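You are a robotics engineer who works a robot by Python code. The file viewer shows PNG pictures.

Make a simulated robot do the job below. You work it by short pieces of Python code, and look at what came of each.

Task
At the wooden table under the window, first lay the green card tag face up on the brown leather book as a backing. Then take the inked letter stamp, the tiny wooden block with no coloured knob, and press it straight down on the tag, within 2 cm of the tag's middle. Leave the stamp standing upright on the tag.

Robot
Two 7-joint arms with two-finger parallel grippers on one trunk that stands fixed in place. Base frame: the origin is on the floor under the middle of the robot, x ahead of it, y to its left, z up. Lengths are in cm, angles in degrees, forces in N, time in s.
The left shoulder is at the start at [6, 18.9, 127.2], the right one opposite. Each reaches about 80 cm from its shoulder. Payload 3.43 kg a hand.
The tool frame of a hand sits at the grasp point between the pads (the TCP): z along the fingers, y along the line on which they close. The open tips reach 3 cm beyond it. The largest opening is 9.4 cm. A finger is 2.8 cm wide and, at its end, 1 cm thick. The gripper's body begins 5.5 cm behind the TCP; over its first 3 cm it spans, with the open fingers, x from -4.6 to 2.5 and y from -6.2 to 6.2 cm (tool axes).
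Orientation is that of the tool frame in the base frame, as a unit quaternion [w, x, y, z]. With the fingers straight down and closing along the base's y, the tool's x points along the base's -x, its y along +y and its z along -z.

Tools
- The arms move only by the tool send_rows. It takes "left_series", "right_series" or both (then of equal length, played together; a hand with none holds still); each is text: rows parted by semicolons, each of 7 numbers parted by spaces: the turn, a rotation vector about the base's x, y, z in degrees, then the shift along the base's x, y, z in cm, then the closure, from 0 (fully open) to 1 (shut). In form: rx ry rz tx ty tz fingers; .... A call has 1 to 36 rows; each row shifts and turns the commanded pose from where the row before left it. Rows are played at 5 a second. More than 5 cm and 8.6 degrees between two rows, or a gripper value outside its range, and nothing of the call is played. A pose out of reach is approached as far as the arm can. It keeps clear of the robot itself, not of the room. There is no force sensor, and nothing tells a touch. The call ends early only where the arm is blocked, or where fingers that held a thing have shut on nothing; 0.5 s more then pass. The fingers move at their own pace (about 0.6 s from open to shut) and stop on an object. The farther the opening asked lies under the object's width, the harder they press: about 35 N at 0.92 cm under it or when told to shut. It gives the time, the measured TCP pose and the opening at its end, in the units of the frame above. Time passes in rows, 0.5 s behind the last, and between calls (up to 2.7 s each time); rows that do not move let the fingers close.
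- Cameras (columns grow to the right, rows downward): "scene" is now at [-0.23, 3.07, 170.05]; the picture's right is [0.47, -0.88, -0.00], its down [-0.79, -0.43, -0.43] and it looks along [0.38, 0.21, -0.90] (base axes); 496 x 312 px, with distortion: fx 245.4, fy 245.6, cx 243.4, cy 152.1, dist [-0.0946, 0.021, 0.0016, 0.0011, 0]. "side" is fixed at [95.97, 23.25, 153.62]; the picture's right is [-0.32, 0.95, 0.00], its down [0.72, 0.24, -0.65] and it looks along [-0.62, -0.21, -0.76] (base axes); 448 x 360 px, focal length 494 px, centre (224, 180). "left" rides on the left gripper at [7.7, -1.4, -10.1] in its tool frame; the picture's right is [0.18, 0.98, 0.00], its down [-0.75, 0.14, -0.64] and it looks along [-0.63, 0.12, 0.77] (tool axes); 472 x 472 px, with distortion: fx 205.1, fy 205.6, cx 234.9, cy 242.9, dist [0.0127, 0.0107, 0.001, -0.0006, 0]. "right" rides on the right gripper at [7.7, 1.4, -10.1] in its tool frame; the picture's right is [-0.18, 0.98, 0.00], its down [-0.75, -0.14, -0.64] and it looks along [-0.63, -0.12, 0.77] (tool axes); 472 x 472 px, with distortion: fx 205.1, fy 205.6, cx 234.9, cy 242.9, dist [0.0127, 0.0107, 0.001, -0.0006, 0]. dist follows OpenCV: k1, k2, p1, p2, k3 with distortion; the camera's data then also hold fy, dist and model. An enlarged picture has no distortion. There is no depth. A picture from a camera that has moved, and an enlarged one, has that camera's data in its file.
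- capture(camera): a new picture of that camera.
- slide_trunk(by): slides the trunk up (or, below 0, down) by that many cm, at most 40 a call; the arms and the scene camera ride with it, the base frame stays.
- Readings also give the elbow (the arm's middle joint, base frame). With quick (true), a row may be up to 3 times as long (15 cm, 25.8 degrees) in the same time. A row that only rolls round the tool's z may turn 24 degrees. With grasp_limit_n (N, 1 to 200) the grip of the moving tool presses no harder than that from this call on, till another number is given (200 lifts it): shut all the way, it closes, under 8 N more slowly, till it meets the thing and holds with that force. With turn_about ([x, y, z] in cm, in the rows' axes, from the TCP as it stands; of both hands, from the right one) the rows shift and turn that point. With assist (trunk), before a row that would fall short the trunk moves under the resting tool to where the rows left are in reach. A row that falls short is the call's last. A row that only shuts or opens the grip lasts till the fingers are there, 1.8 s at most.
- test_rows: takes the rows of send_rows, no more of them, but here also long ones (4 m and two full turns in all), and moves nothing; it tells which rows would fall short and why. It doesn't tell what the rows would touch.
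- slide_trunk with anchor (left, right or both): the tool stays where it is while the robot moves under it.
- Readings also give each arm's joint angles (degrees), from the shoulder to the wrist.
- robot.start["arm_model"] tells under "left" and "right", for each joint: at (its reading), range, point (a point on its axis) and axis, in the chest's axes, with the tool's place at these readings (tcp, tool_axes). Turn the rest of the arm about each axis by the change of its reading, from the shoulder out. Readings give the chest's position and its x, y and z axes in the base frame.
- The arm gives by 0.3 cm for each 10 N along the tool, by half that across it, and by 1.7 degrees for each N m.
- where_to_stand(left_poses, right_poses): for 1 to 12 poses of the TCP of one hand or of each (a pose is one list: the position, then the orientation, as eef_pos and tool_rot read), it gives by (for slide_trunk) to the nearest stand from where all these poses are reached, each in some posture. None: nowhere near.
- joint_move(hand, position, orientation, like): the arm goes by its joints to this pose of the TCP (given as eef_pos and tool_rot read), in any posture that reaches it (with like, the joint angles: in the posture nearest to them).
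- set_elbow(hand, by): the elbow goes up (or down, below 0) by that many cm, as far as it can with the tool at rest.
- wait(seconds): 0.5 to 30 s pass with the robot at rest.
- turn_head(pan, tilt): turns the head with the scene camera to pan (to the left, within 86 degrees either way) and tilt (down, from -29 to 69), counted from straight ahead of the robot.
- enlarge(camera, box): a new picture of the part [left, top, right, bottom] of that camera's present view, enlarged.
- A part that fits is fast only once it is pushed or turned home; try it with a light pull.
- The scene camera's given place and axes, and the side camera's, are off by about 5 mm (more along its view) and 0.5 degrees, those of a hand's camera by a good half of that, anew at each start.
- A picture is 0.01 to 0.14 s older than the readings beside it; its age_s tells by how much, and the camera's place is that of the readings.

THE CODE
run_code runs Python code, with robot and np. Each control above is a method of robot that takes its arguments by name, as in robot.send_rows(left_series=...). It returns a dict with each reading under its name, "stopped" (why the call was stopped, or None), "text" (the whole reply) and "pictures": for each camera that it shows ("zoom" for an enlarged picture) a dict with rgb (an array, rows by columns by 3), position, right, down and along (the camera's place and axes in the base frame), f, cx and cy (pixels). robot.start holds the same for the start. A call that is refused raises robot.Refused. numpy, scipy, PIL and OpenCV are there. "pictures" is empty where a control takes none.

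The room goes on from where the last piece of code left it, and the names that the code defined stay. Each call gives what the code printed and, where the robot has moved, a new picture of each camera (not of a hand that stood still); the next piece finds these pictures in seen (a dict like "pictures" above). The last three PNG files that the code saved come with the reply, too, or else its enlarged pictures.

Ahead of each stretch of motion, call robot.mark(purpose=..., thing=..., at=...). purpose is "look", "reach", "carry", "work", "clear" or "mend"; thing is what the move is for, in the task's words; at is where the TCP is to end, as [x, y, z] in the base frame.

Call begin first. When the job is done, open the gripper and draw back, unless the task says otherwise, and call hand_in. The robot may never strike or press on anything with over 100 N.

Request:
begin()

```text
The code runs in /workdir/runs/start0.
t: 0.0
left_eef_pos: [33.7, 24.02, 114.78]
left_tool_rot: [-0.001, 0.0, 1.0, 0.0]
left_finger_gap: 9.38
left_joint angles: [10.6, 4.1, 18.8, 124.4, 0.0, 32.7, -10.6]
left_elbow: [16.26, 20.81, 156.09]
right_eef_pos: [40.1, -10.11, 107.23]
right_tool_rot: [0.0, 0.0, 1.0, 0.0]
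right_finger_gap: 9.41
right_joint angles: [-14.6, 9.6, 46.8, 91.4, 0.0, 32.3, 14.6]
right_elbow: [23.4, -14.24, 148.82]
trunk travel left (down, up): [-84.4, 14.6]
chest position: [0.21, -0.01, 127.1]
chest axes: [[1.0, 0.0, -0.0012], [0.0, 1.0, -0.0004], [0.0012, 0.0004, 1.0]]
head pan, tilt: [28.3, 64.2]
at 0 s; pictures: scene, right, left, side
```

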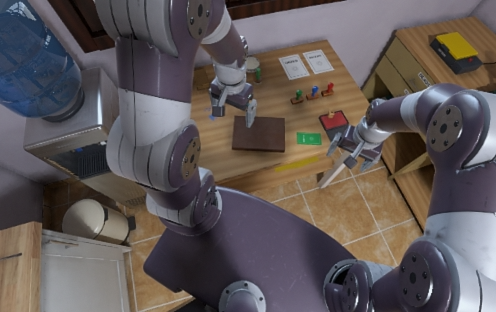

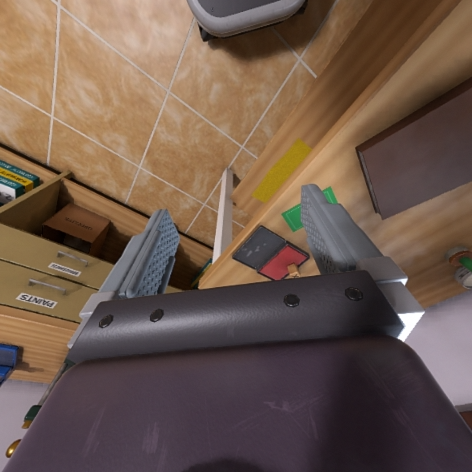

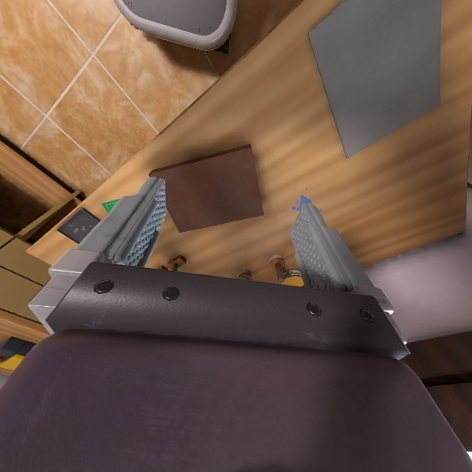

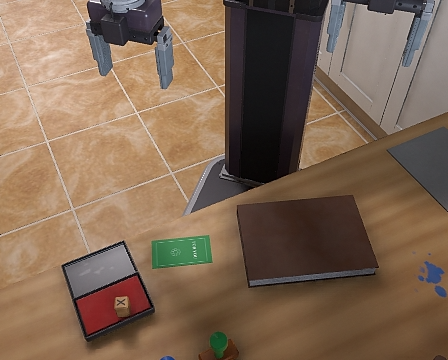

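```python
print(robot.start.keys())
for k,v in robot.start['pictures'].items():
    print(k,{a:b for a,b in v.items() if a!='rgb'})
print(robot.start['arm_model'])
z1=robot.enlarge(camera='side',box=[50,220,230,360])
z2=robot.enlarge(camera='scene',box=[280,95,370,165])
z3=robot.enlarge(camera='side',box=[140,215,225,285])
for z in (z1,z2,z3): print({a:b for a,b in z['pictures']['zoom'].items() if a!='rgb'}, z['pictures']['zoom']['rgb'].shape)
```

```text
dict_keys(['stopped', 'text', 't', 'left_eef_pos', 'left_tool_rot', 'left_finger_gap', 'left_joint angles', 'left_elbow', 'right_eef_pos', 'right_tool_rot', 'right_finger_gap', 'right_joint angles', 'right_elbow', 'trunk travel left (down, up)', 'chest position', 'chest axes', 'head pan, tilt', 'pictures', 'arm_model'])
scene {'position': array([ -0.23,   3.07, 170.05]), 'right': array([ 4.748e-01, -8.801e-01, -2.000e-04]), 'down': array([-0.7928, -0.4275, -0.4344]), 'along': array([ 0.3823,  0.2064, -0.9007]), 'f': 245.4, 'cx': 243.4, 'cy': 152.1, 'fy': 245.6, 'dist': array([-0.0946,  0.021 ,  0.0016,  0.0011,  0.    ]), 'model': 'radial', 'age_s': 0.026}
right {'position': array([ 32.44,  -8.27, 117.48]), 'right': array([ 1.837e-01,  9.830e-01, -1.000e-04]), 'down': array([ 0.7544, -0.141 ,  0.6411]), 'along': array([ 0.6302, -0.1178, -0.7675]), 'f': 205.1, 'cx': 234.9, 'cy': 242.9, 'fy': 205.6, 'dist': array([ 0.0127,  0.0107,  0.001 , -0.0006,  0.    ]), 'model': 'radial', 'age_s': 0.034}
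left {'position': array([ 26.02,  22.65, 125.06]), 'right': array([-1.843e-01,  9.829e-01, -1.000e-04]), 'down': array([0.754 , 0.1414, 0.6415]), 'along': array([ 0.6305,  0.1182, -0.7671]), 'f': 205.1, 'cx': 234.9, 'cy': 242.9, 'fy': 205.6, 'dist': array([ 0.0127,  0.0107,  0.001 , -0.0006,  0.    ]), 'model': 'radial', 'age_s': 0.037}
side {'position': array([ 95.97,  23.25, 153.62]), 'right': array([-0.3159,  0.9488,  0.    ]), 'down': array([ 0.7202,  0.2398, -0.651 ]), 'along': array([-0.6177, -0.2057, -0.759 ]), 'f': 494.5, 'cx': 224.0, 'cy': 180.0, 'age_s': 0.074}
{'left': {'at': [10.63, 4.08, 18.84, 124.37, -0.01, 32.7, -10.63], 'range': [[-129.0, 129.0], [-18.0, 155.0], [-26.0, 95.0], [2.0, 147.0], [-164.0, 164.0], [-115.0, 55.0], [-172.0, 172.0]], 'point': [[5.86, 18.84, -9.95], [5.85, 18.83, 0.05], [6.94, 19.04, 15.89], [16.14, 20.76, 29.18], [23.61, 22.16, 23.78], [33.4, 24.0, 8.31], [33.41, 24.0, 1.31]], 'axis': [[-0.0012, -0.0004, 1.0], [-0.1844, 0.9829, 0.0002], [-0.1844, 0.9829, 0.0002], [-0.1844, 0.9829, 0.0002], [-0.5321, -0.1, 0.8408], [-0.1843, 0.9829, 0.0002], [-0.0012, -0.0005, 1.0]], 'slides': [False, False, False, False, False, False, False], 'tcp': [33.42, 24.01, -12.19], 'tool_axes': [[-1.0, 0.0001, -0.0012], [0.0001, 1.0, 0.0005], [0.0012, 0.0005, -1.0]]}, 'right': {'at': [-14.56, 9.57, 46.8, 91.37, -0.01, 32.25, 14.57], 'range': [[-129.0, 129.0], [-18.0, 155.0], [-26.0, 95.0], [2.0, 147.0], [-164.0, 164.0], [-115.0, 55.0], [-172.0, 172.0]], 'point': [[5.86, -18.93, -9.96], [5.85, -18.93, 0.04], [8.39, -18.27, 15.7], [23.03, -14.47, 21.62], [30.35, -12.57, 16.16], [39.87, -10.09, 0.62], [39.88, -10.09, -6.38]], 'axis': [[0.0012, 0.0004, -1.0], [-0.2515, 0.9679, 0.0001], [-0.2515, 0.9679, 0.0001], [-0.2515, 0.9679, 0.0001], [0.5176, 0.1345, -0.845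], [-0.2516, 0.9678, 0.0], [0.0012, 0.0003, -1.0]], 'slides': [False, False, False, False, False, False, False], 'tcp': [39.89, -10.09, -19.88], 'tool_axes': [[-1.0, 0.0, -0.0012], [0.0, 1.0, 0.0003], [0.0012, 0.0003, -1.0]]}}
{'position': array([ 95.97,  23.25, 153.62]), 'right': array([-0.3159,  0.9488,  0.    ]), 'down': array([ 0.7202,  0.2398, -0.651 ]), 'along': array([-0.6177, -0.2057, -0.759 ]), 'f': 1230.9, 'cx': 433.1, 'cy': -88.0, 'age_s': 0.074} (360, 448, 3)
{'position': array([ -0.23,   3.07, 170.05]), 'right': array([ 4.748e-01, -8.801e-01, -2.000e-04]), 'down': array([-0.7928, -0.4275, -0.4344]), 'along': array([ 0.3823,  0.2064, -0.9007]), 'f': 1063.0, 'cx': -113.9, 'cy': 255.0, 'age_s': 0.026} (312, 496, 3)
{'position': array([ 95.97,  23.25, 153.62]), 'right': array([-0.3159,  0.9488,  0.    ]), 'down': array([ 0.7202,  0.2398, -0.651 ]), 'along': array([-0.6177, -0.2057, -0.759 ]), 'f': 2543.4, 'cx': 437.4, 'cy': -180.0, 'age_s': 0.074} (360, 448, 3)
at 0 s; pictures: 002_zoom.png, 003_zoom.png, 004_zoom.png
```

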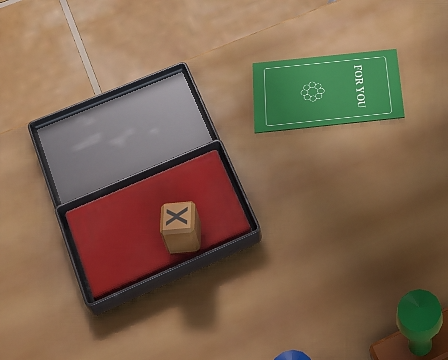

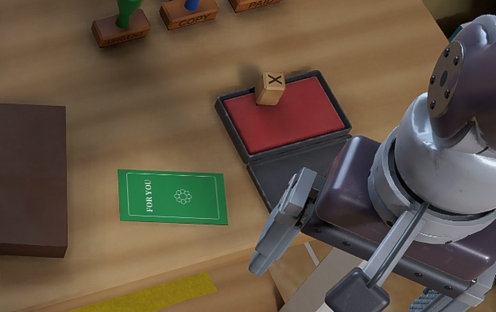

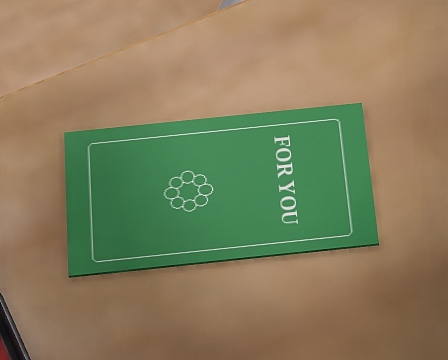

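```python
import cv2
from PIL import Image
def ray(p,u,v):
    if 'dist' in p and p.get('dist') is not None:
        K=np.array([[p['f'],0,p['cx']],[0,p.get('fy',p['f']),p['cy']],[0,0,1]])
        x,y=cv2.undistortPoints(np.array([[[u,v]]],float),K,np.array(p['dist'],float))[0,0]
    else:
        x=(u-p['cx'])/p['f']; y=(v-p['cy'])/p.get('fy',p['f'])
    d=x*p['right']+y*p['down']+p['along']
    return np.array(p['position'],float), d/np.linalg.norm(d)
def onz(p,u,v,z):
    o,d=ray(p,u,v); return o+d*(z-o[2])/d[2]
def tri(*obs):
    A=np.zeros((3,3));b=np.zeros(3);rs=[]
    for p,u,v in obs:
        o,d=ray(p,u,v);M=np.eye(3)-np.outer(d,d);A+=M;b+=M@o;rs.append((M,o))
    X=np.linalg.solve(A,b)
    return X,[round(float(np.linalg.norm(M@(X-o))),2) for M,o in rs]
def proj(p,X):
    d=np.array(X,float)-p['position'];c=np.array([d@p['right'],d@p['down'],d@p['along']])
    if p.get('dist') is not None:
        K=np.array([[p['f'],0,p['cx']],[0,p.get('fy',p['f']),p['cy']],[0,0,1]])
        return cv2.projectPoints(c[None],np.zeros(3),np.zeros(3),K,np.array(p['dist'],float))[0][0,0]
    return np.array([p['cx']+p['f']*c[0]/c[2],p['cy']+p.get('fy',p['f'])*c[1]/c[2]])
def zoom(cam,box): return robot.enlarge(camera=cam,box=box)['pictures']['zoom']
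def save(p,name,s=2):
    im=Image.fromarray(np.asarray(p['rgb']).astype(np.uint8)); im.resize((im.width*s,im.height*s),Image.LANCZOS).save(name)
tagS=z3['pictures']['zoom']
tagC=zoom('scene',[289,125,329,151])
tagR=zoom('right',[270,170,350,250])
save(tagS,'a.png');save(tagC,'b.png');save(tagR,'c.png')
```

```text
at 0 s; pictures: a.png, b.png, c.png
```

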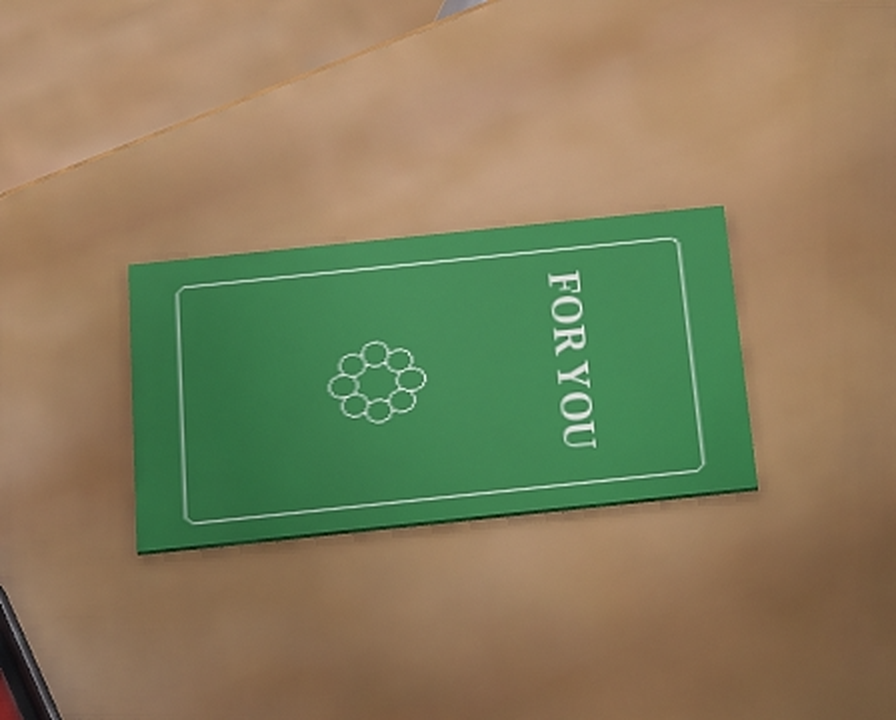

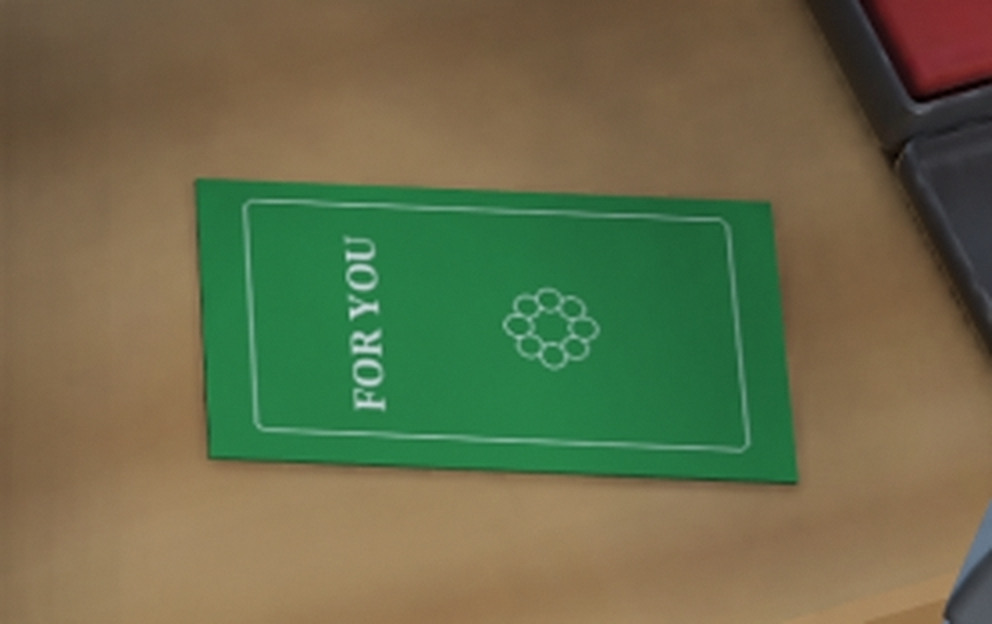

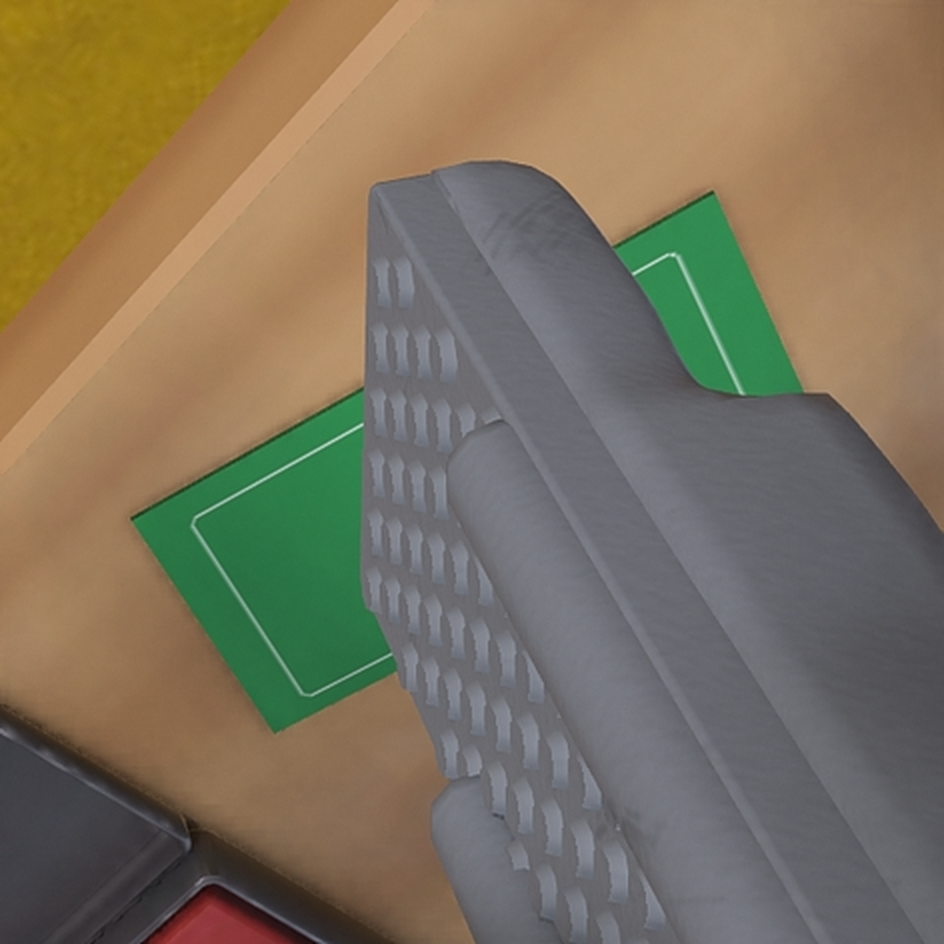

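```python
def h(p,u,v,s=2): return (p,(u+.5)/s-.5,(v+.5)/s-.5)
C={'nt':[h(tagS,723,206),h(tagC,210,457),h(tagR,714,194)],
'np':[h(tagS,129,265),h(tagC,797,482),h(tagR,133,520)],
'fp':[h(tagS,138,551),h(tagC,770,203),h(tagR,275,733)],
'ft':[h(tagS,757,487),h(tagC,196,179)]}
for k,o in C.items():
    print(k,tri(*o),tri(*o[:2]))
    if len(o)>2: print('   ',tri(o[0],o[2]),tri(o[1],o[2]))
bookS=zoom('side',[225,180,390,300])
bookC=zoom('scene',[222,108,298,160])
bookL=zoom('left',[140,125,280,250])
save(bookS,'a.png');save(bookC,'b.png');save(bookL,'c.png')
```

```text
nt (array([50.84153627,  5.61876578, 82.58809156]), [0.09, 0.38, 0.36]) (array([50.62641677,  5.58094659, 82.28074544]), [0.13, 0.13])
    (array([51.06088753,  5.58395107, 82.90939927]), [0.03, 0.03]) (array([51.06570273,  5.75127914, 82.169664  ]), [0.36, 0.36])
np (array([55.07488531, -3.32885883, 82.63605436]), [0.12, 0.35, 0.3]) (array([54.9142444 , -3.41203958, 82.32856282]), [0.14, 0.14])
    (array([55.26114832, -3.3176605 , 82.91460297]), [0.02, 0.02]) (array([54.86587458, -3.28495621, 82.92021225]), [0.32, 0.32])
fp (array([60.01219658, -1.00225522, 82.64443534]), [0.1, 0.34, 0.29]) (array([59.87664381, -1.06551097, 82.32291698]), [0.14, 0.14])
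    (array([60.18542999, -1.00342326, 82.89958327]), [0.0, 0.0]) (array([59.52055908, -1.00607314, 83.27196686]), [0.3, 0.3])
ft (array([55.59441224,  7.93260007, 82.26822808]), [0.14, 0.14]) (array([55.59441224,  7.93260007, 82.26822808]), [0.14, 0.14])
at 0 s; pictures: a.png, b.png, c.png
```

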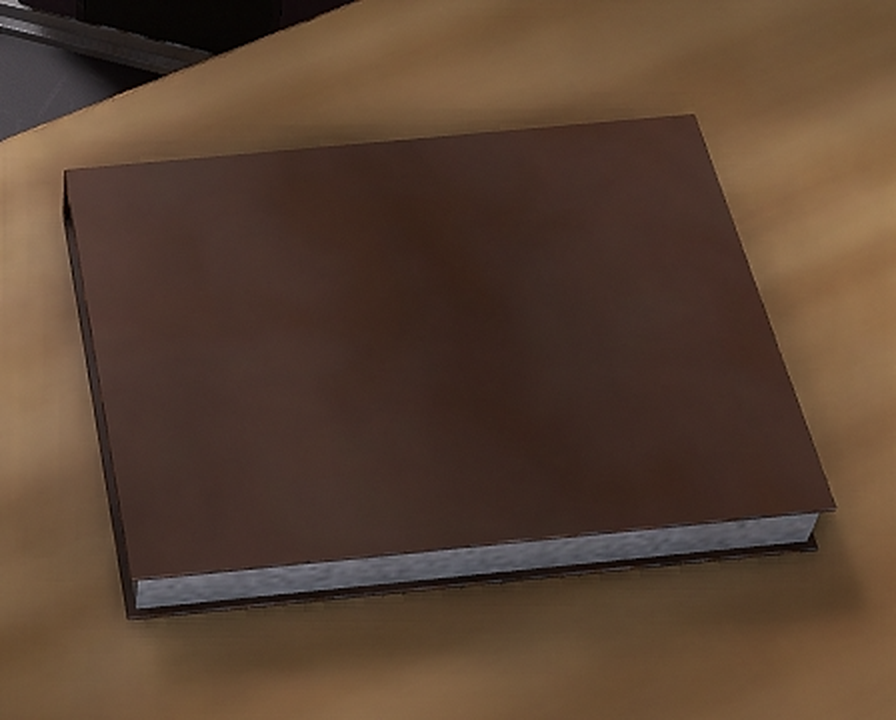

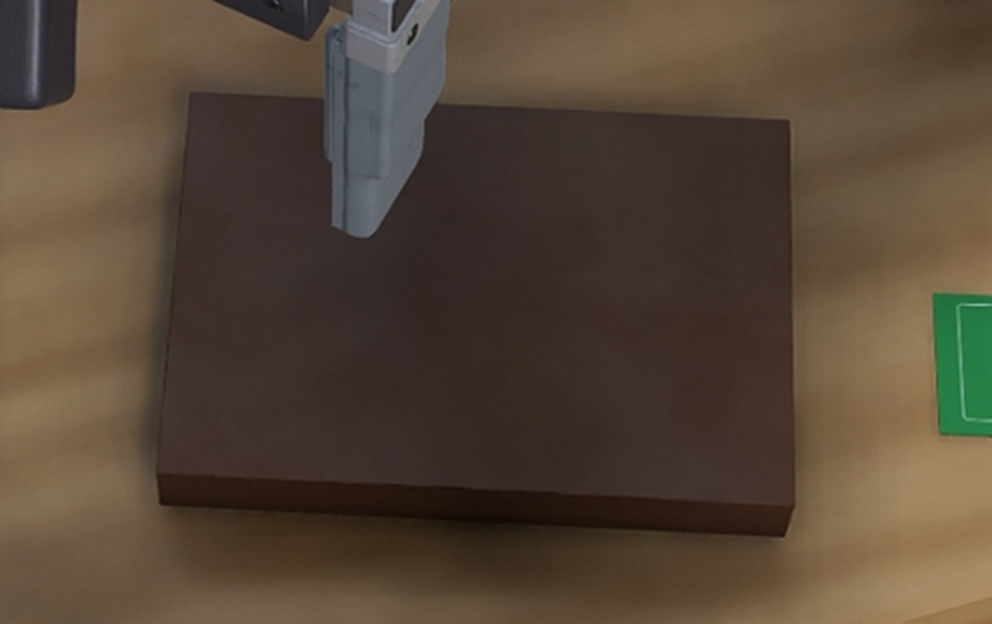

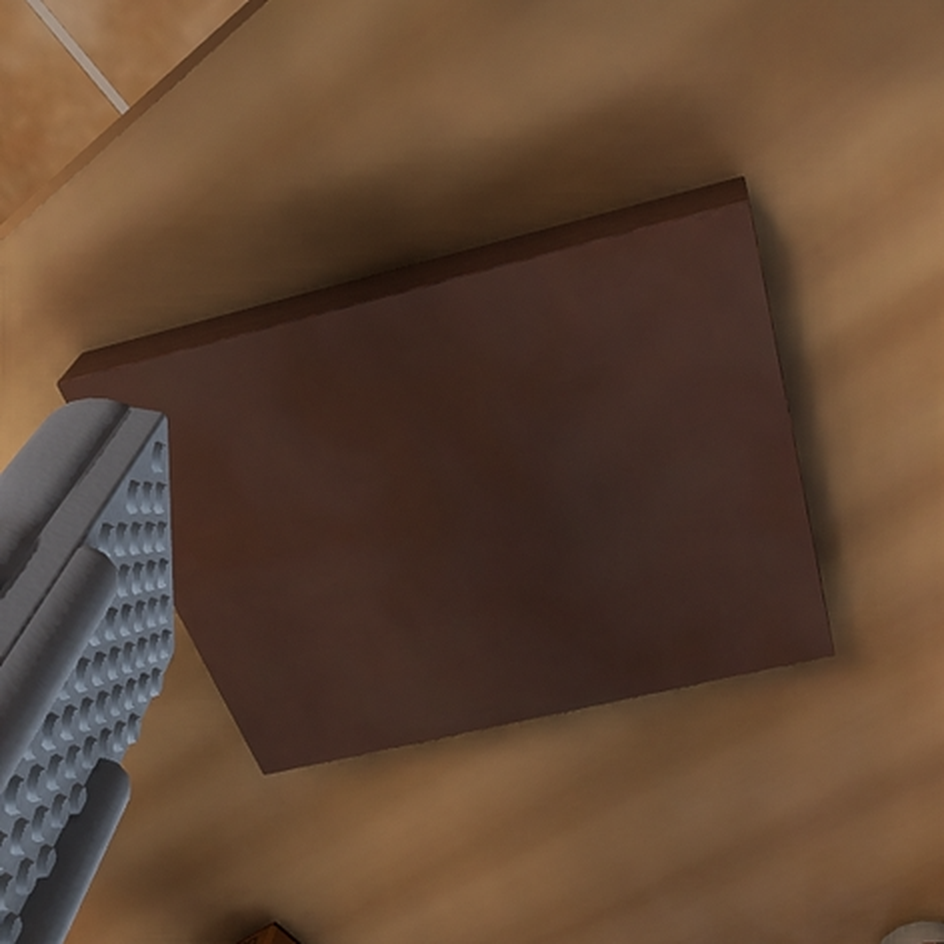

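```python
B={'nr':[h(bookS,65,171),h(bookC,795,505),h(bookL,58,384)],
'nl':[h(bookS,694,114),h(bookC,157,473),h(bookL,749,199)],
'fl':[h(bookS,836,508),h(bookC,190,93),h(bookL,834,654)],
'fr':[h(bookS,133,577),h(bookC,790,120),h(bookL,265,773)],
'nl_bot':[h(bookC,160,503),h(bookL,744,177)],
'nr_bot':[h(bookC,785,536),h(bookL,83,352)]}
for k,o in B.items():
    print(k,tri(*o),tri(*o[:2]))
    if len(o)>2: print('   ',tri(o[0],o[2]),tri(o[1],o[2]))
stS=zoom('side',[92,281,152,329])
stC=zoom('scene',[312,102,352,128])
stR=zoom('right',[262,240,322,300])
save(stS,'a.png');save(stC,'b.png');save(stR,'c.png')
```

```text
nr (array([44.68348553,  8.65802295, 84.71806956]), [0.1, 0.21, 0.16]) (array([44.57858245,  8.65382481, 84.58569225]), [0.12, 0.12])
    (array([44.80282333,  8.62425733, 84.8430795 ]), [0.03, 0.03]) (array([44.57646013,  8.73386112, 84.9118782 ]), [0.18, 0.18])
nl (array([35.862232  , 27.58756372, 84.66708651]), [0.06, 0.21, 0.21]) (array([35.70971381, 27.60615102, 84.54601308]), [0.07, 0.07])
    (array([36.02171984, 27.5348084 , 84.87854633]), [0.02, 0.02]) (array([36.21066429, 27.82486253, 83.63299908]), [0.17, 0.17])
fl (array([49.42037569, 33.86109202, 84.69402432]), [0.07, 0.27, 0.24]) (array([49.27459652, 33.92941662, 84.48365958]), [0.11, 0.11])
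    (array([49.57623119, 33.76778058, 84.8803807 ]), [0.0, 0.0]) (array([47.71989844, 32.96677932, 87.609923  ]), [0.22, 0.22])
fr (array([58.17464333, 14.92514693, 84.79246028]), [0.08, 0.17, 0.12]) (array([58.12262923, 14.94086566, 84.6664395 ]), [0.1, 0.1])
    (array([58.25571989, 14.87859928, 84.86938216]), [0.01, 0.01]) (array([57.72460029, 14.97195232, 85.3826232 ]), [0.1, 0.1])
nl_bot (array([36.20521042, 27.81405863, 81.40211947]), [0.17, 0.17]) (array([36.20521042, 27.81405863, 81.40211947]), [0.17, 0.17])
nr_bot (array([44.58393206,  8.71736474, 82.48171215]), [0.13, 0.13]) (array([44.58393206,  8.71736474, 82.48171215]), [0.13, 0.13])
at 0 s; pictures: a.png, b.png, c.png
```

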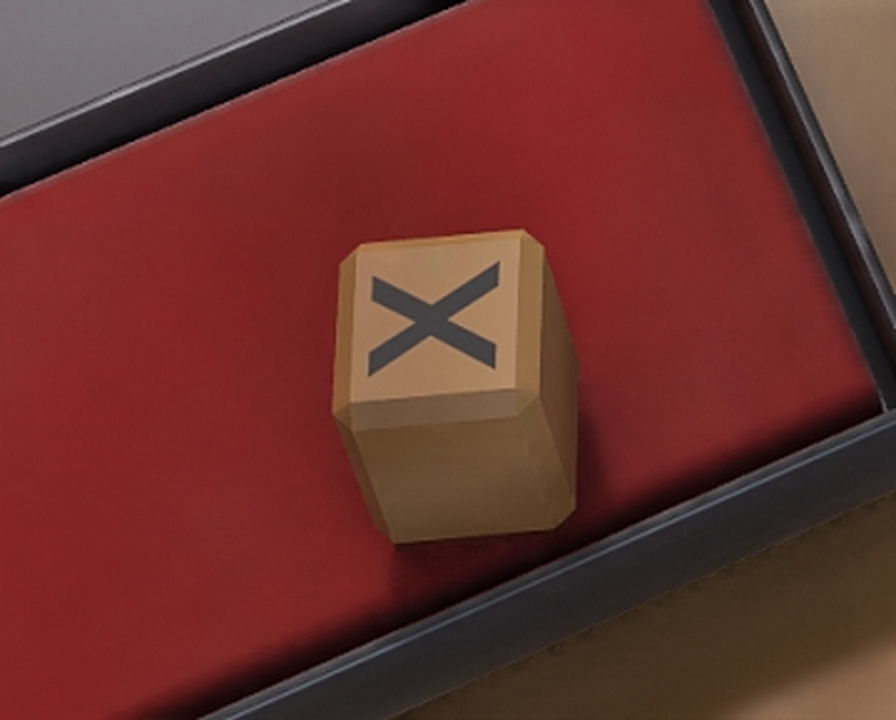

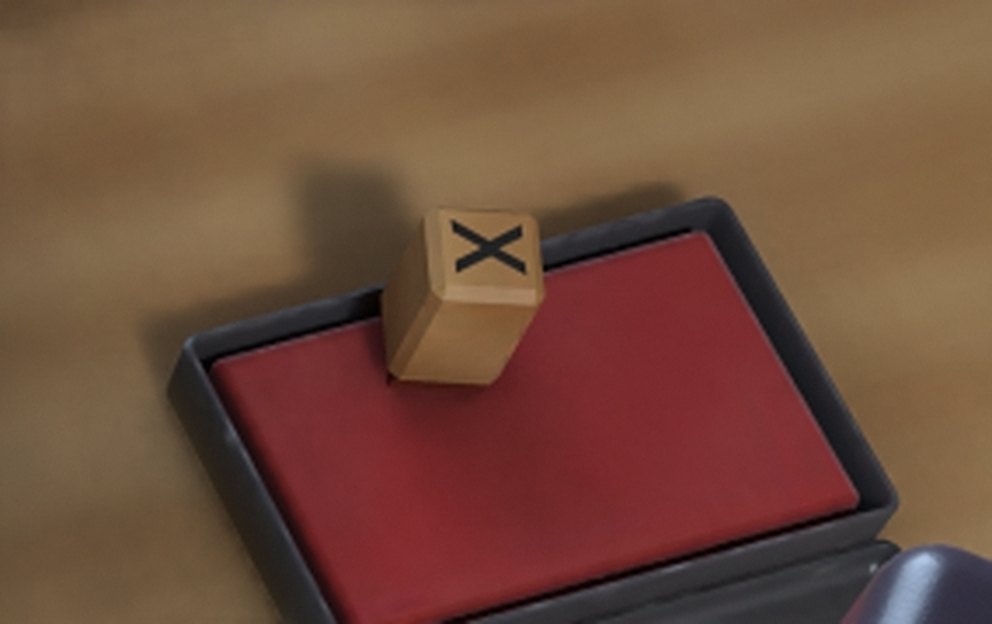

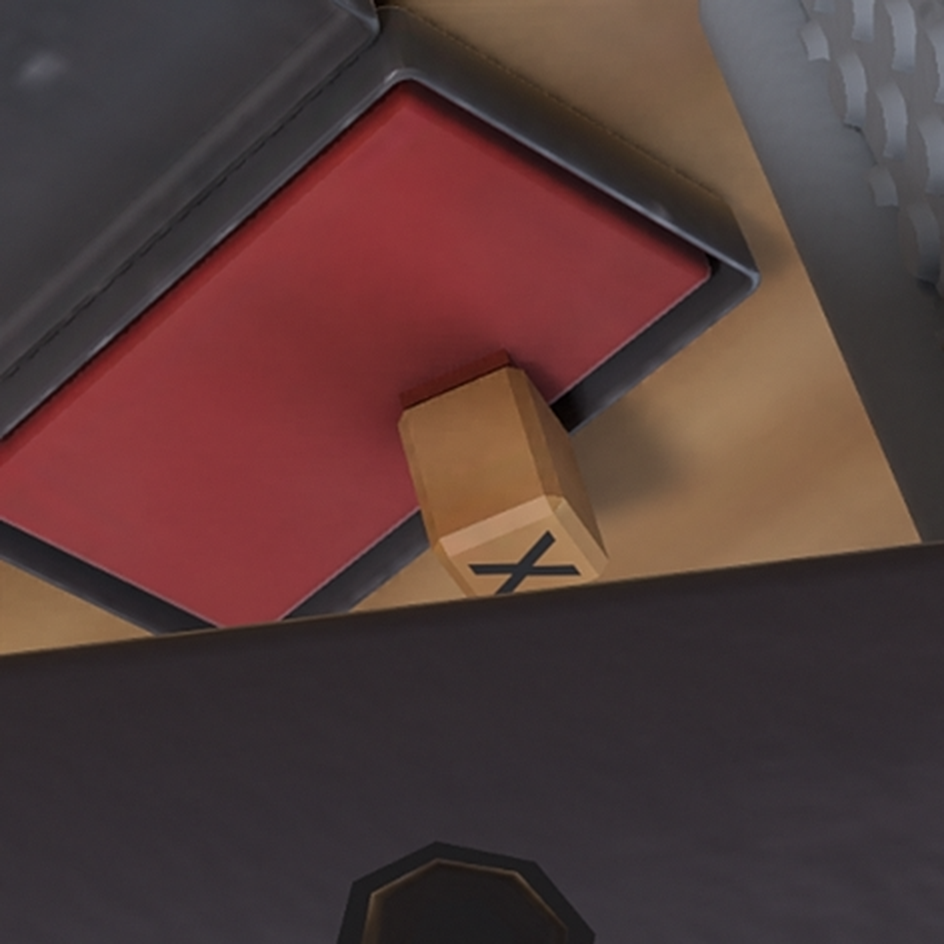

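```python
o=[h(stS,433,320),h(stC,489,247),h(stR,523,570)]
print(tri(*o),tri(o[0],o[1]),tri(o[0],o[2]))
X=tri(o[0],o[2])[0]
for uv in [(357,251),(521,237),(516,388),(350,404)]: print(onz(*h(stS,*uv),X[2]))
print('pad corner',tri(h(stC,212,365),h(stR,711,266)))
zp=z1['pictures']['zoom']
print('pad corner',tri((zp,250,231),h(stR,711,266)),tri((zp,218,150),h(stR,410,92)))
# table edge
for uv in [(0,196),(440,18)]: print(onz(*h(tagS,*uv),82.7))
for uv in [(0,142),(355,2)]: print(onz(*h(bookS,*uv),82.7))
a=zoom('side',[70,0,190,96]);save(a,'a.png')
b=zoom('scene',[260,110,400,200]);save(b,'b.png')
c=zoom('right',[90,140,390,330]);save(c,'c.png')
```

```text
(array([68.8884067 , -1.52522851, 87.13268167]), [0.11, 0.32, 0.25]) (array([68.81230538, -1.56754481, 86.83590257]), [0.16, 0.16]) (array([69.03672757, -1.54595895, 87.33232537]), [0.0, 0.0])
[68.6044338  -2.57869269 87.33232537]
[67.95875133 -1.11631169 87.33232537]
[69.43087856 -0.46103991 87.33232537]
[70.09031319 -1.9122422  87.33232537]
pad corner (array([66.29765052,  1.84139396, 84.29340402]), [0.27, 0.27])
pad corner (array([67.08014713,  1.85682408, 83.85037252]), [0.02, 0.02]) (array([62.716671  , -2.32580586, 84.08217823]), [0.03, 0.03])
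[54.5595868  -6.03547837 82.7       ]
[48.77680073 -0.38939556 82.7       ]
[42.71276953  5.68844799 82.7       ]
[32.81834443 15.55719159 82.7       ]
at 0 s; pictures: a.png, b.png, c.png
```

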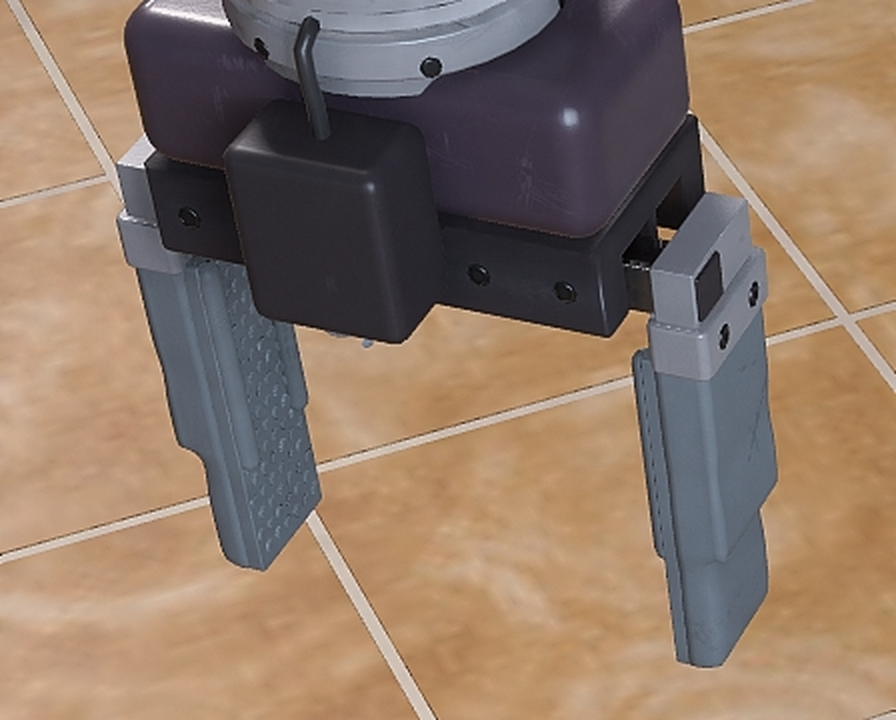

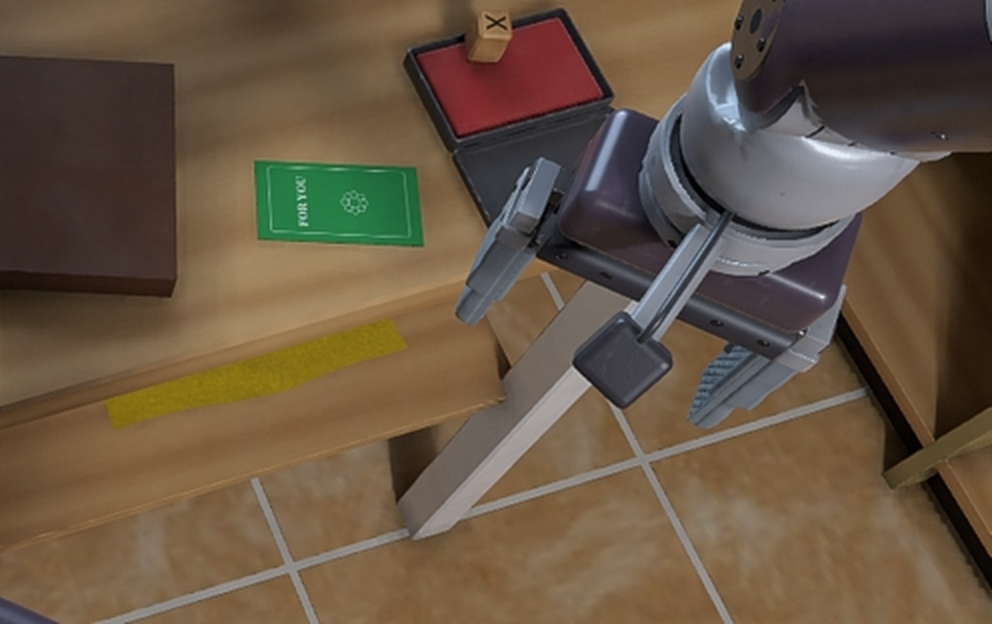

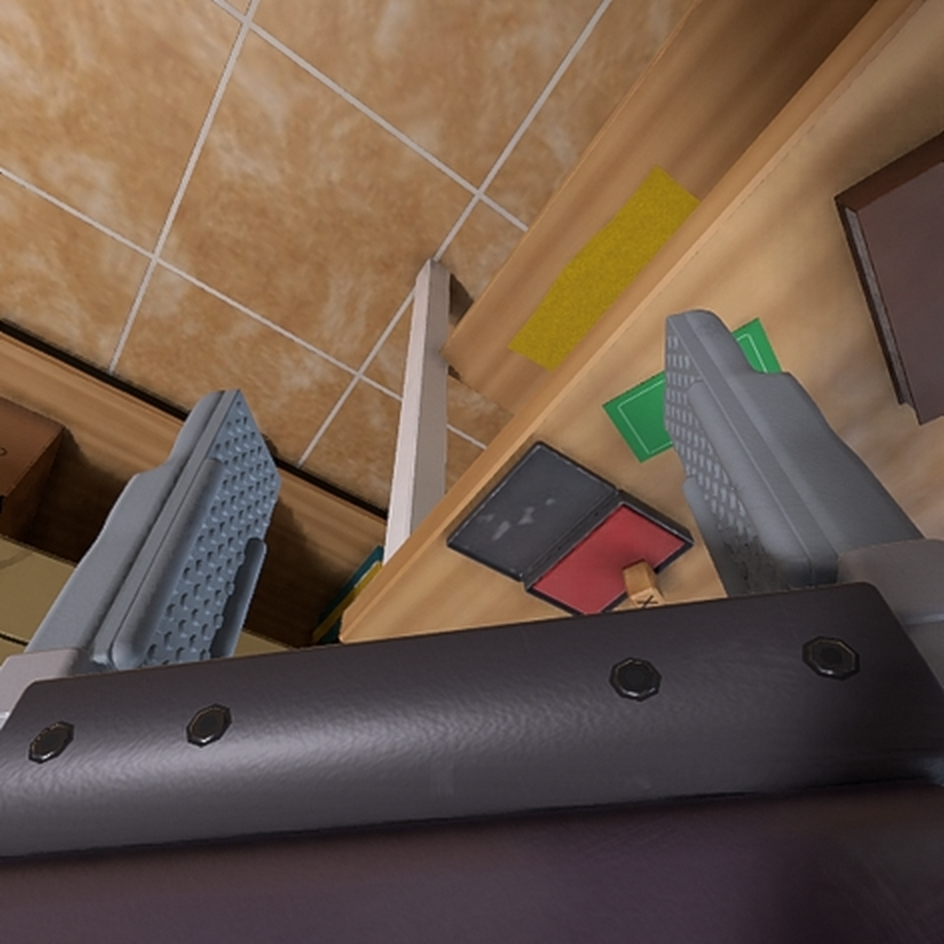

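```python
from scipy.spatial.transform import Rotation as Ro, Slerp
np.set_printoptions(precision=3,suppress=True)
R0=Ro.from_quat([0,1,0,0])
def q(R): x,y,z,w=R.as_quat(); return [w,x,y,z]
def fromq(qq): return Ro.from_quat([qq[1],qq[2],qq[3],qq[0]])
def ori(yaw,tilt=0): return Ro.from_euler('z',yaw,degrees=True)*Ro.from_euler('y',-tilt,degrees=True)*R0
print(ori(24,30).as_matrix())
Lp=[[55.6,2.3,85.7]+q(ori(-64.7)),[55.6,2.3,93]+q(ori(-64.7)),[47.1,21.2,88]+q(ori(-64.7))]
print(robot.where_to_stand(left_poses=Lp)['text'])
for t in (0,15,20,25,30):
    Rp=[[68.1,-1.9,88]+q(ori(24,t)),[68.1,-1.9,94]+q(ori(24,t)),[46.5,20.7,88.6]+q(ori(35,t))]
    print(t,robot.where_to_stand(left_poses=Lp,right_poses=Rp)['text'])
a=zoom('left',[130,160,190,220]);save(a,'a.png')
b=zoom('left',[275,190,335,250]);save(b,'b.png')
c=zoom('side',[140,62,190,102]);save(c,'c.png')
```

```text
[[-0.791 -0.407  0.457]
 [-0.352  0.914  0.203]
 [-0.5    0.    -0.866]]
by: -10.0
0 by: None
15 by: None
20 by: None
25 by: None
30 by: -10.0
at 0 s; pictures: scene, side, a.png, b.png, c.png
```

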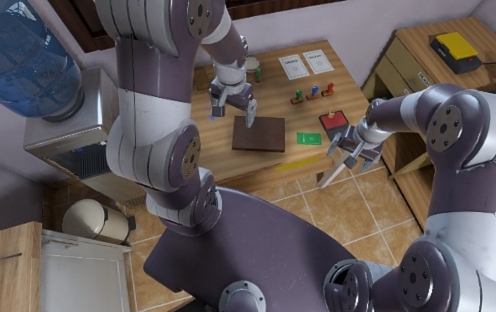

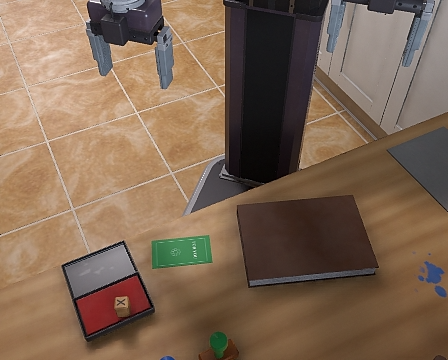

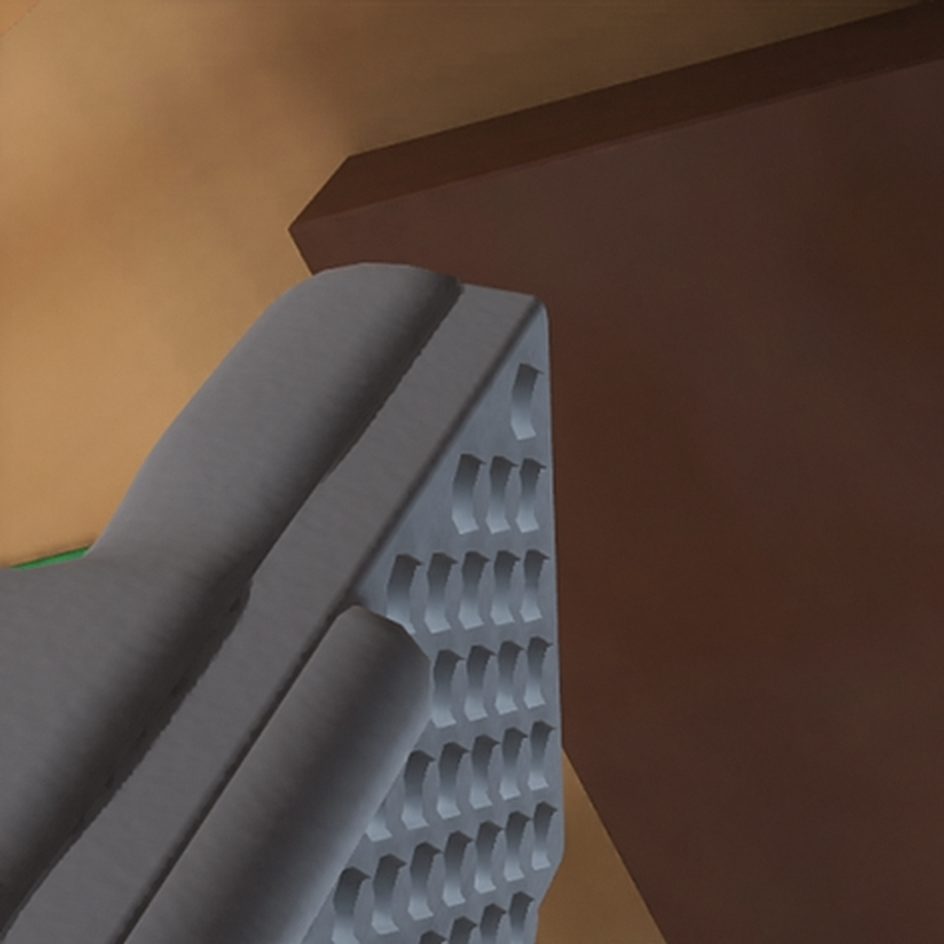

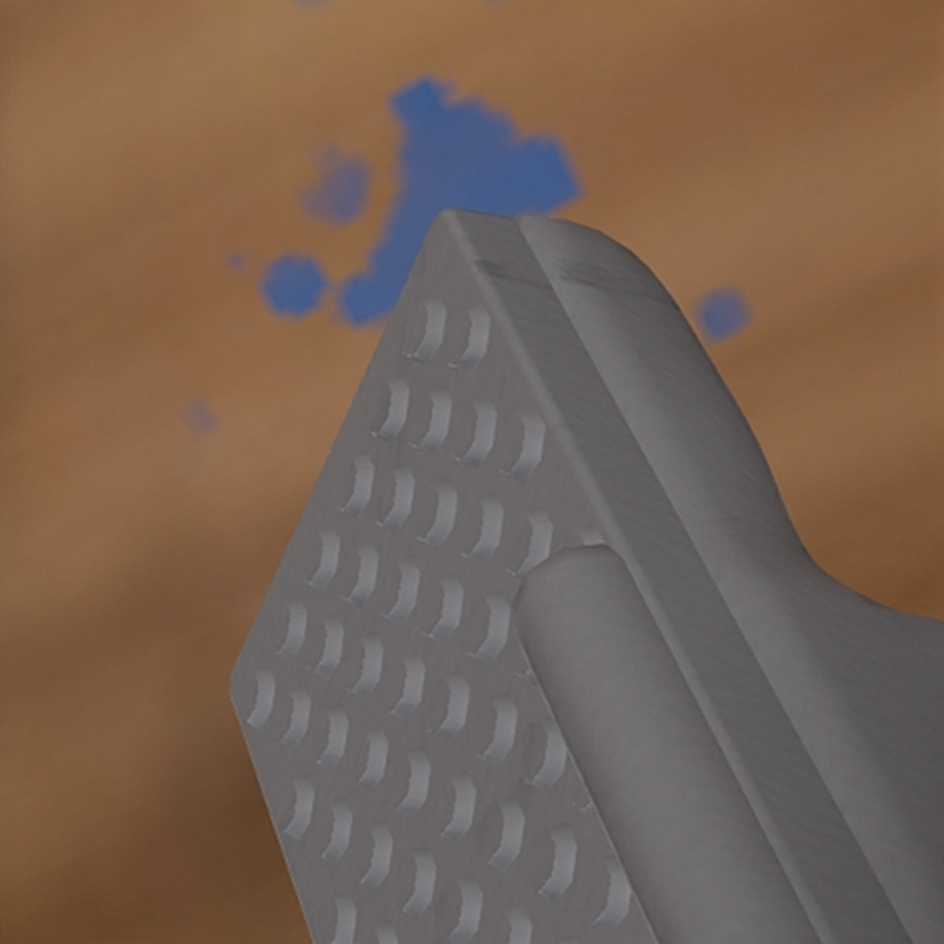

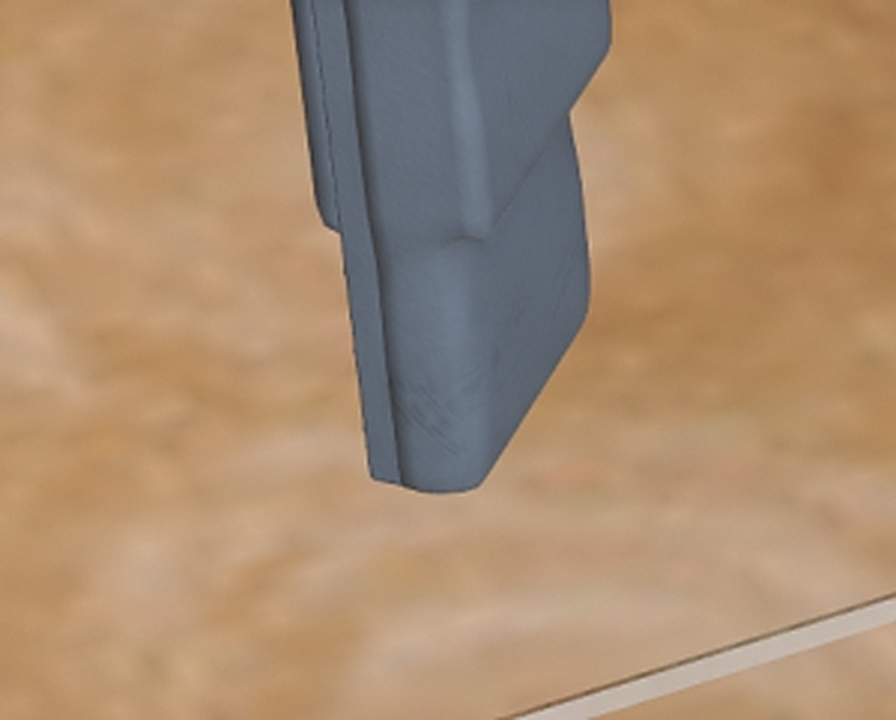

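```python
from scipy.optimize import least_squares
tipA,tipB=a,b
AM=robot.start['arm_model']
def fk(hand,qj):
    m=AM[hand];R=Ro.identity();t=np.zeros(3)
    for i in range(7):
        r=Ro.from_rotvec(np.radians(qj[i]-m['at'][i])*np.array(m['axis'][i]));p=np.array(m['point'][i])
        t=t+R.apply(p-r.apply(p));R=R*r
    return R.apply(m['tcp'])+t, R*Ro.from_matrix(np.array(m['tool_axes']).T)
def ik(hand,p,R,chest):
    m=AM[hand];lo,hi=np.array(m['range']).T
    def f(x):
        pp,RR=fk(hand,x);return np.r_[pp+chest-p,(RR*R.inv()).as_rotvec()*30,1e-4*(x-m['at'])]
    s=least_squares(f,m['at'],bounds=(lo,hi));return s.x.round(0),round(float(np.linalg.norm(s.fun[:6])),2)
for dz in (-10,-14,-18):
    ch=np.array([.21,0,127.1+dz]);print(dz)
    for P in Lp: print(' L',ik('left',np.array(P[:3]),fromq(P[3:]),ch))
    for t in (25,30,35):
        for p,y in (([68.1,-1.9,88],24),([68.1,-1.9,94],24),([46.5,20.7,88.6],30)):
            print(' R',t,ik('right',np.array(p),ori(y,t),ch))
# fingertip corners in tool frame by left camera
s=robot.start;Rl=fromq(s['left_tool_rot']);pl=np.array(s['left_eef_pos'])
for pic,uv,y in ((tipA,(545,300),-4.69),(tipA,(564,860),-4.69),(tipB,(441,208),4.69),(tipB,(228,690),4.69)):
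    o,d=ray(*h(pic,*uv));o=Rl.inv().apply(o-pl);d=Rl.inv().apply(d)
    print(o+d*(y-o[1])/d[1], o+d*(3-o[2])/d[2])
```

```text
-10
 L (array([-18.,  70.,   5.,  62.,   0.,  43., -46.]), 0.0)
 L (array([-18.,  60.,   5.,  66.,   0.,  49., -46.]), 0.0)
 L (array([  3.,  45.,  19.,  92.,   0.,  23., -68.]), 0.0)
 R 25 (array([-14.,  74.,  14.,  35.,   8.,  32., -16.]), 0.0)
 R 25 (array([-14.,  65.,  16.,  39.,   7.,  36., -15.]), 0.0)
 R 25 (array([-47.,  48.,  40.,  51., -22.,  19.,  37.]), 0.0)
 R 30 (array([-14.,  69.,  21.,  38.,  13.,  23., -21.]), 0.0)
 R 30 (array([-14.,  60.,  22.,  42.,  11.,  27., -19.]), 0.0)
 R 30 (array([-48.,  65.,  -2.,  87., 100.,  -9., -85.]), 0.0)
 R 35 (array([-13.,  64.,  31.,  35.,  21.,  17., -29.]), 0.0)
 R 35 (array([-13.,  55.,  31.,  42.,  18.,  19., -26.]), 0.0)
 R 35 (array([-48.,  59.,  10.,  83.,  60., -12., -45.]), 0.0)
-14
 L (array([-18.,  64.,   5.,  65.,   0.,  46., -46.]), 0.0)
 L (array([-18.,  56.,   4.,  68.,   0.,  53., -46.]), 0.0)
 L (array([  3.,  40.,  18.,  94.,   0.,  28., -68.]), 0.0)
 R 25 (array([-14.,  68.,  15.,  38.,   7.,  34., -15.]), 0.0)
 R 25 (array([-14.,  60.,  16.,  40.,   7.,  39., -14.]), 0.0)
 R 25 (array([-47.,  42.,  38.,  55., -20.,  21.,  34.]), 0.0)
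 R 30 (array([-14.,  62.,  22.,  41.,  12.,  25., -20.]), 0.0)
 R 30 (array([-14.,  55.,  22.,  44.,  10.,  30., -18.]), 0.0)
 R 30 (array([-48.,  36.,  51.,  49., -30.,  18.,  44.]), 0.0)
 R 35 (array([-13.,  57.,  31.,  40.,  19.,  18., -27.]), 0.0)
 R 35 (array([-13.,  50.,  29.,  45.,  16.,  22., -24.]), 0.0)
 R 35 (array([-48.,  56.,   4.,  89.,  73., -11., -58.]), 0.0)
-18
 L (array([-18.,  59.,   5.,  67.,   0.,  49., -46.]), 0.0)
 L (array([-18.,  59., -12.,  78.,   0.,  55., -46.]), 0.42)
 L (array([  3.,  35.,  16.,  96.,   0.,  33., -68.]), 0.0)
 R 25 (array([-14.,  62.,  16.,  40.,   7.,  37., -15.]), 0.0)
 R 25 (array([-14.,  57.,  15.,  41.,   6.,  43., -14.]), 0.0)
 R 25 (array([-47.,  38.,  36.,  58., -17.,  25.,  31.]), 0.0)
 R 30 (array([-14.,  57.,  22.,  43.,  11.,  28., -18.]), 0.0)
 R 30 (array([-14.,  51.,  21.,  45.,   9.,  34., -17.]), 0.0)
 R 30 (array([-48.,  32.,  46.,  55., -26.,  20.,  40.]), 0.0)
 R 35 (array([-13.,  52.,  30.,  44.,  17.,  21., -25.]), 0.0)
 R 35 (array([-13.,  46.,  27.,  47.,  14.,  26., -21.]), 0.0)
 R 35 (array([-48.,  26.,  61.,  45., -36.,  18.,  50.]), 0.0)
[ 1.828 -4.69   2.015] [ 1.357 -4.956  3.   ]
[-0.795 -4.69   2.023] [-1.471 -4.954  3.   ]
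[1.507 4.69  2.686] [1.356 4.837 3.   ]
[-1.24   4.69   2.644] [-1.486  4.857  3.   ]
at 0 s; pictures: none, as the robot has not moved
```

```python
def show(r):
    print(r['text'])
    for hd in ('left','right'):
        if hd+'_tool_rot' in r: print(hd,'euler',(fromq(r[hd+'_tool_rot'])*R0.inv()).as_euler('ZYX',degrees=True))
def path(p0,Ra,g0,p1,Rb,g1,n,via=None,rot_end=1.0,rot_start=0.0):
    pts=[np.array(p0,float)]+[np.array(v,float) for v in (via or [])]+[np.array(p1,float)]
    def bez(t):
        P=pts
        while len(P)>1: P=[(1-t)*a+t*b for a,b in zip(P[:-1],P[1:])]
        return P[0]
    def ease(t): t=min(max(t,0),1); return 0.35*t+0.65*(3*t*t-2*t**3)
    rv=(Rb*Ra.inv()).as_rotvec(degrees=True);rows=[];pp=pts[0];sp=0
    for i in range(1,n+1):
        p=bez(ease(i/n));s=ease((i/n-rot_start)/(rot_end-rot_start))
        rows.append(list(rv*(s-sp))+list(p-pp)+[g0+(g1-g0)*s]);pp=p;sp=s
    return rows
def txt(rows): return '; '.join(' '.join('%.4f'%v for v in r) for r in rows)
robot.mark(purpose='reach',thing='green card tag',at=[55.6,2.3,85.7])
r=robot.slide_trunk(by=-12);show(r)
p0=np.array(r['left_eef_pos']);Ra=fromq(r['left_tool_rot'])
cmdL=np.array([55.6,2.3,88.8]);RL=ori(-64.7)
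rows=path(p0,Ra,0,cmdL,RL,0.28,14,via=[[53,5,95]],rot_end=0.9)
t=robot.test_rows(left_series=txt(rows));print(t)
```

```text
t: 2.0
left_eef_pos: [33.68, 24.14, 102.91]
left_tool_rot: [-0.001, 0.0, 1.0, 0.0]
left_finger_gap: 9.38
left_joint angles: [10.6, 3.9, 19.2, 124.1, 0.0, 33.0, -10.6]
left_elbow: [16.1, 20.69, 144.13]
right_eef_pos: [40.21, -9.99, 95.16]
right_tool_rot: [0.0, 0.0, 1.0, -0.001]
right_finger_gap: 9.41
right_joint angles: [-14.6, 9.6, 46.6, 91.5, 0.0, 32.4, 14.7]
right_elbow: [23.2, -14.54, 136.7]
trunk travel left (down, up): [-72.4, 26.6]
chest position: [0.17, -0.01, 115.21]
chest axes: [[1.0, 0.0, -0.0011], [0.0, 1.0, -0.0004], [0.0011, 0.0004, 1.0]]
head pan, tilt: [28.3, 64.2]
left euler [0.    0.115 0.   ]
right euler [ 0.     0.    -0.115]
{'stopped': None, 'text': 'every row is in reach', 'every row is in reach': '', 'pictures': {}}
at 2 s; pictures: scene, right, left, side
```

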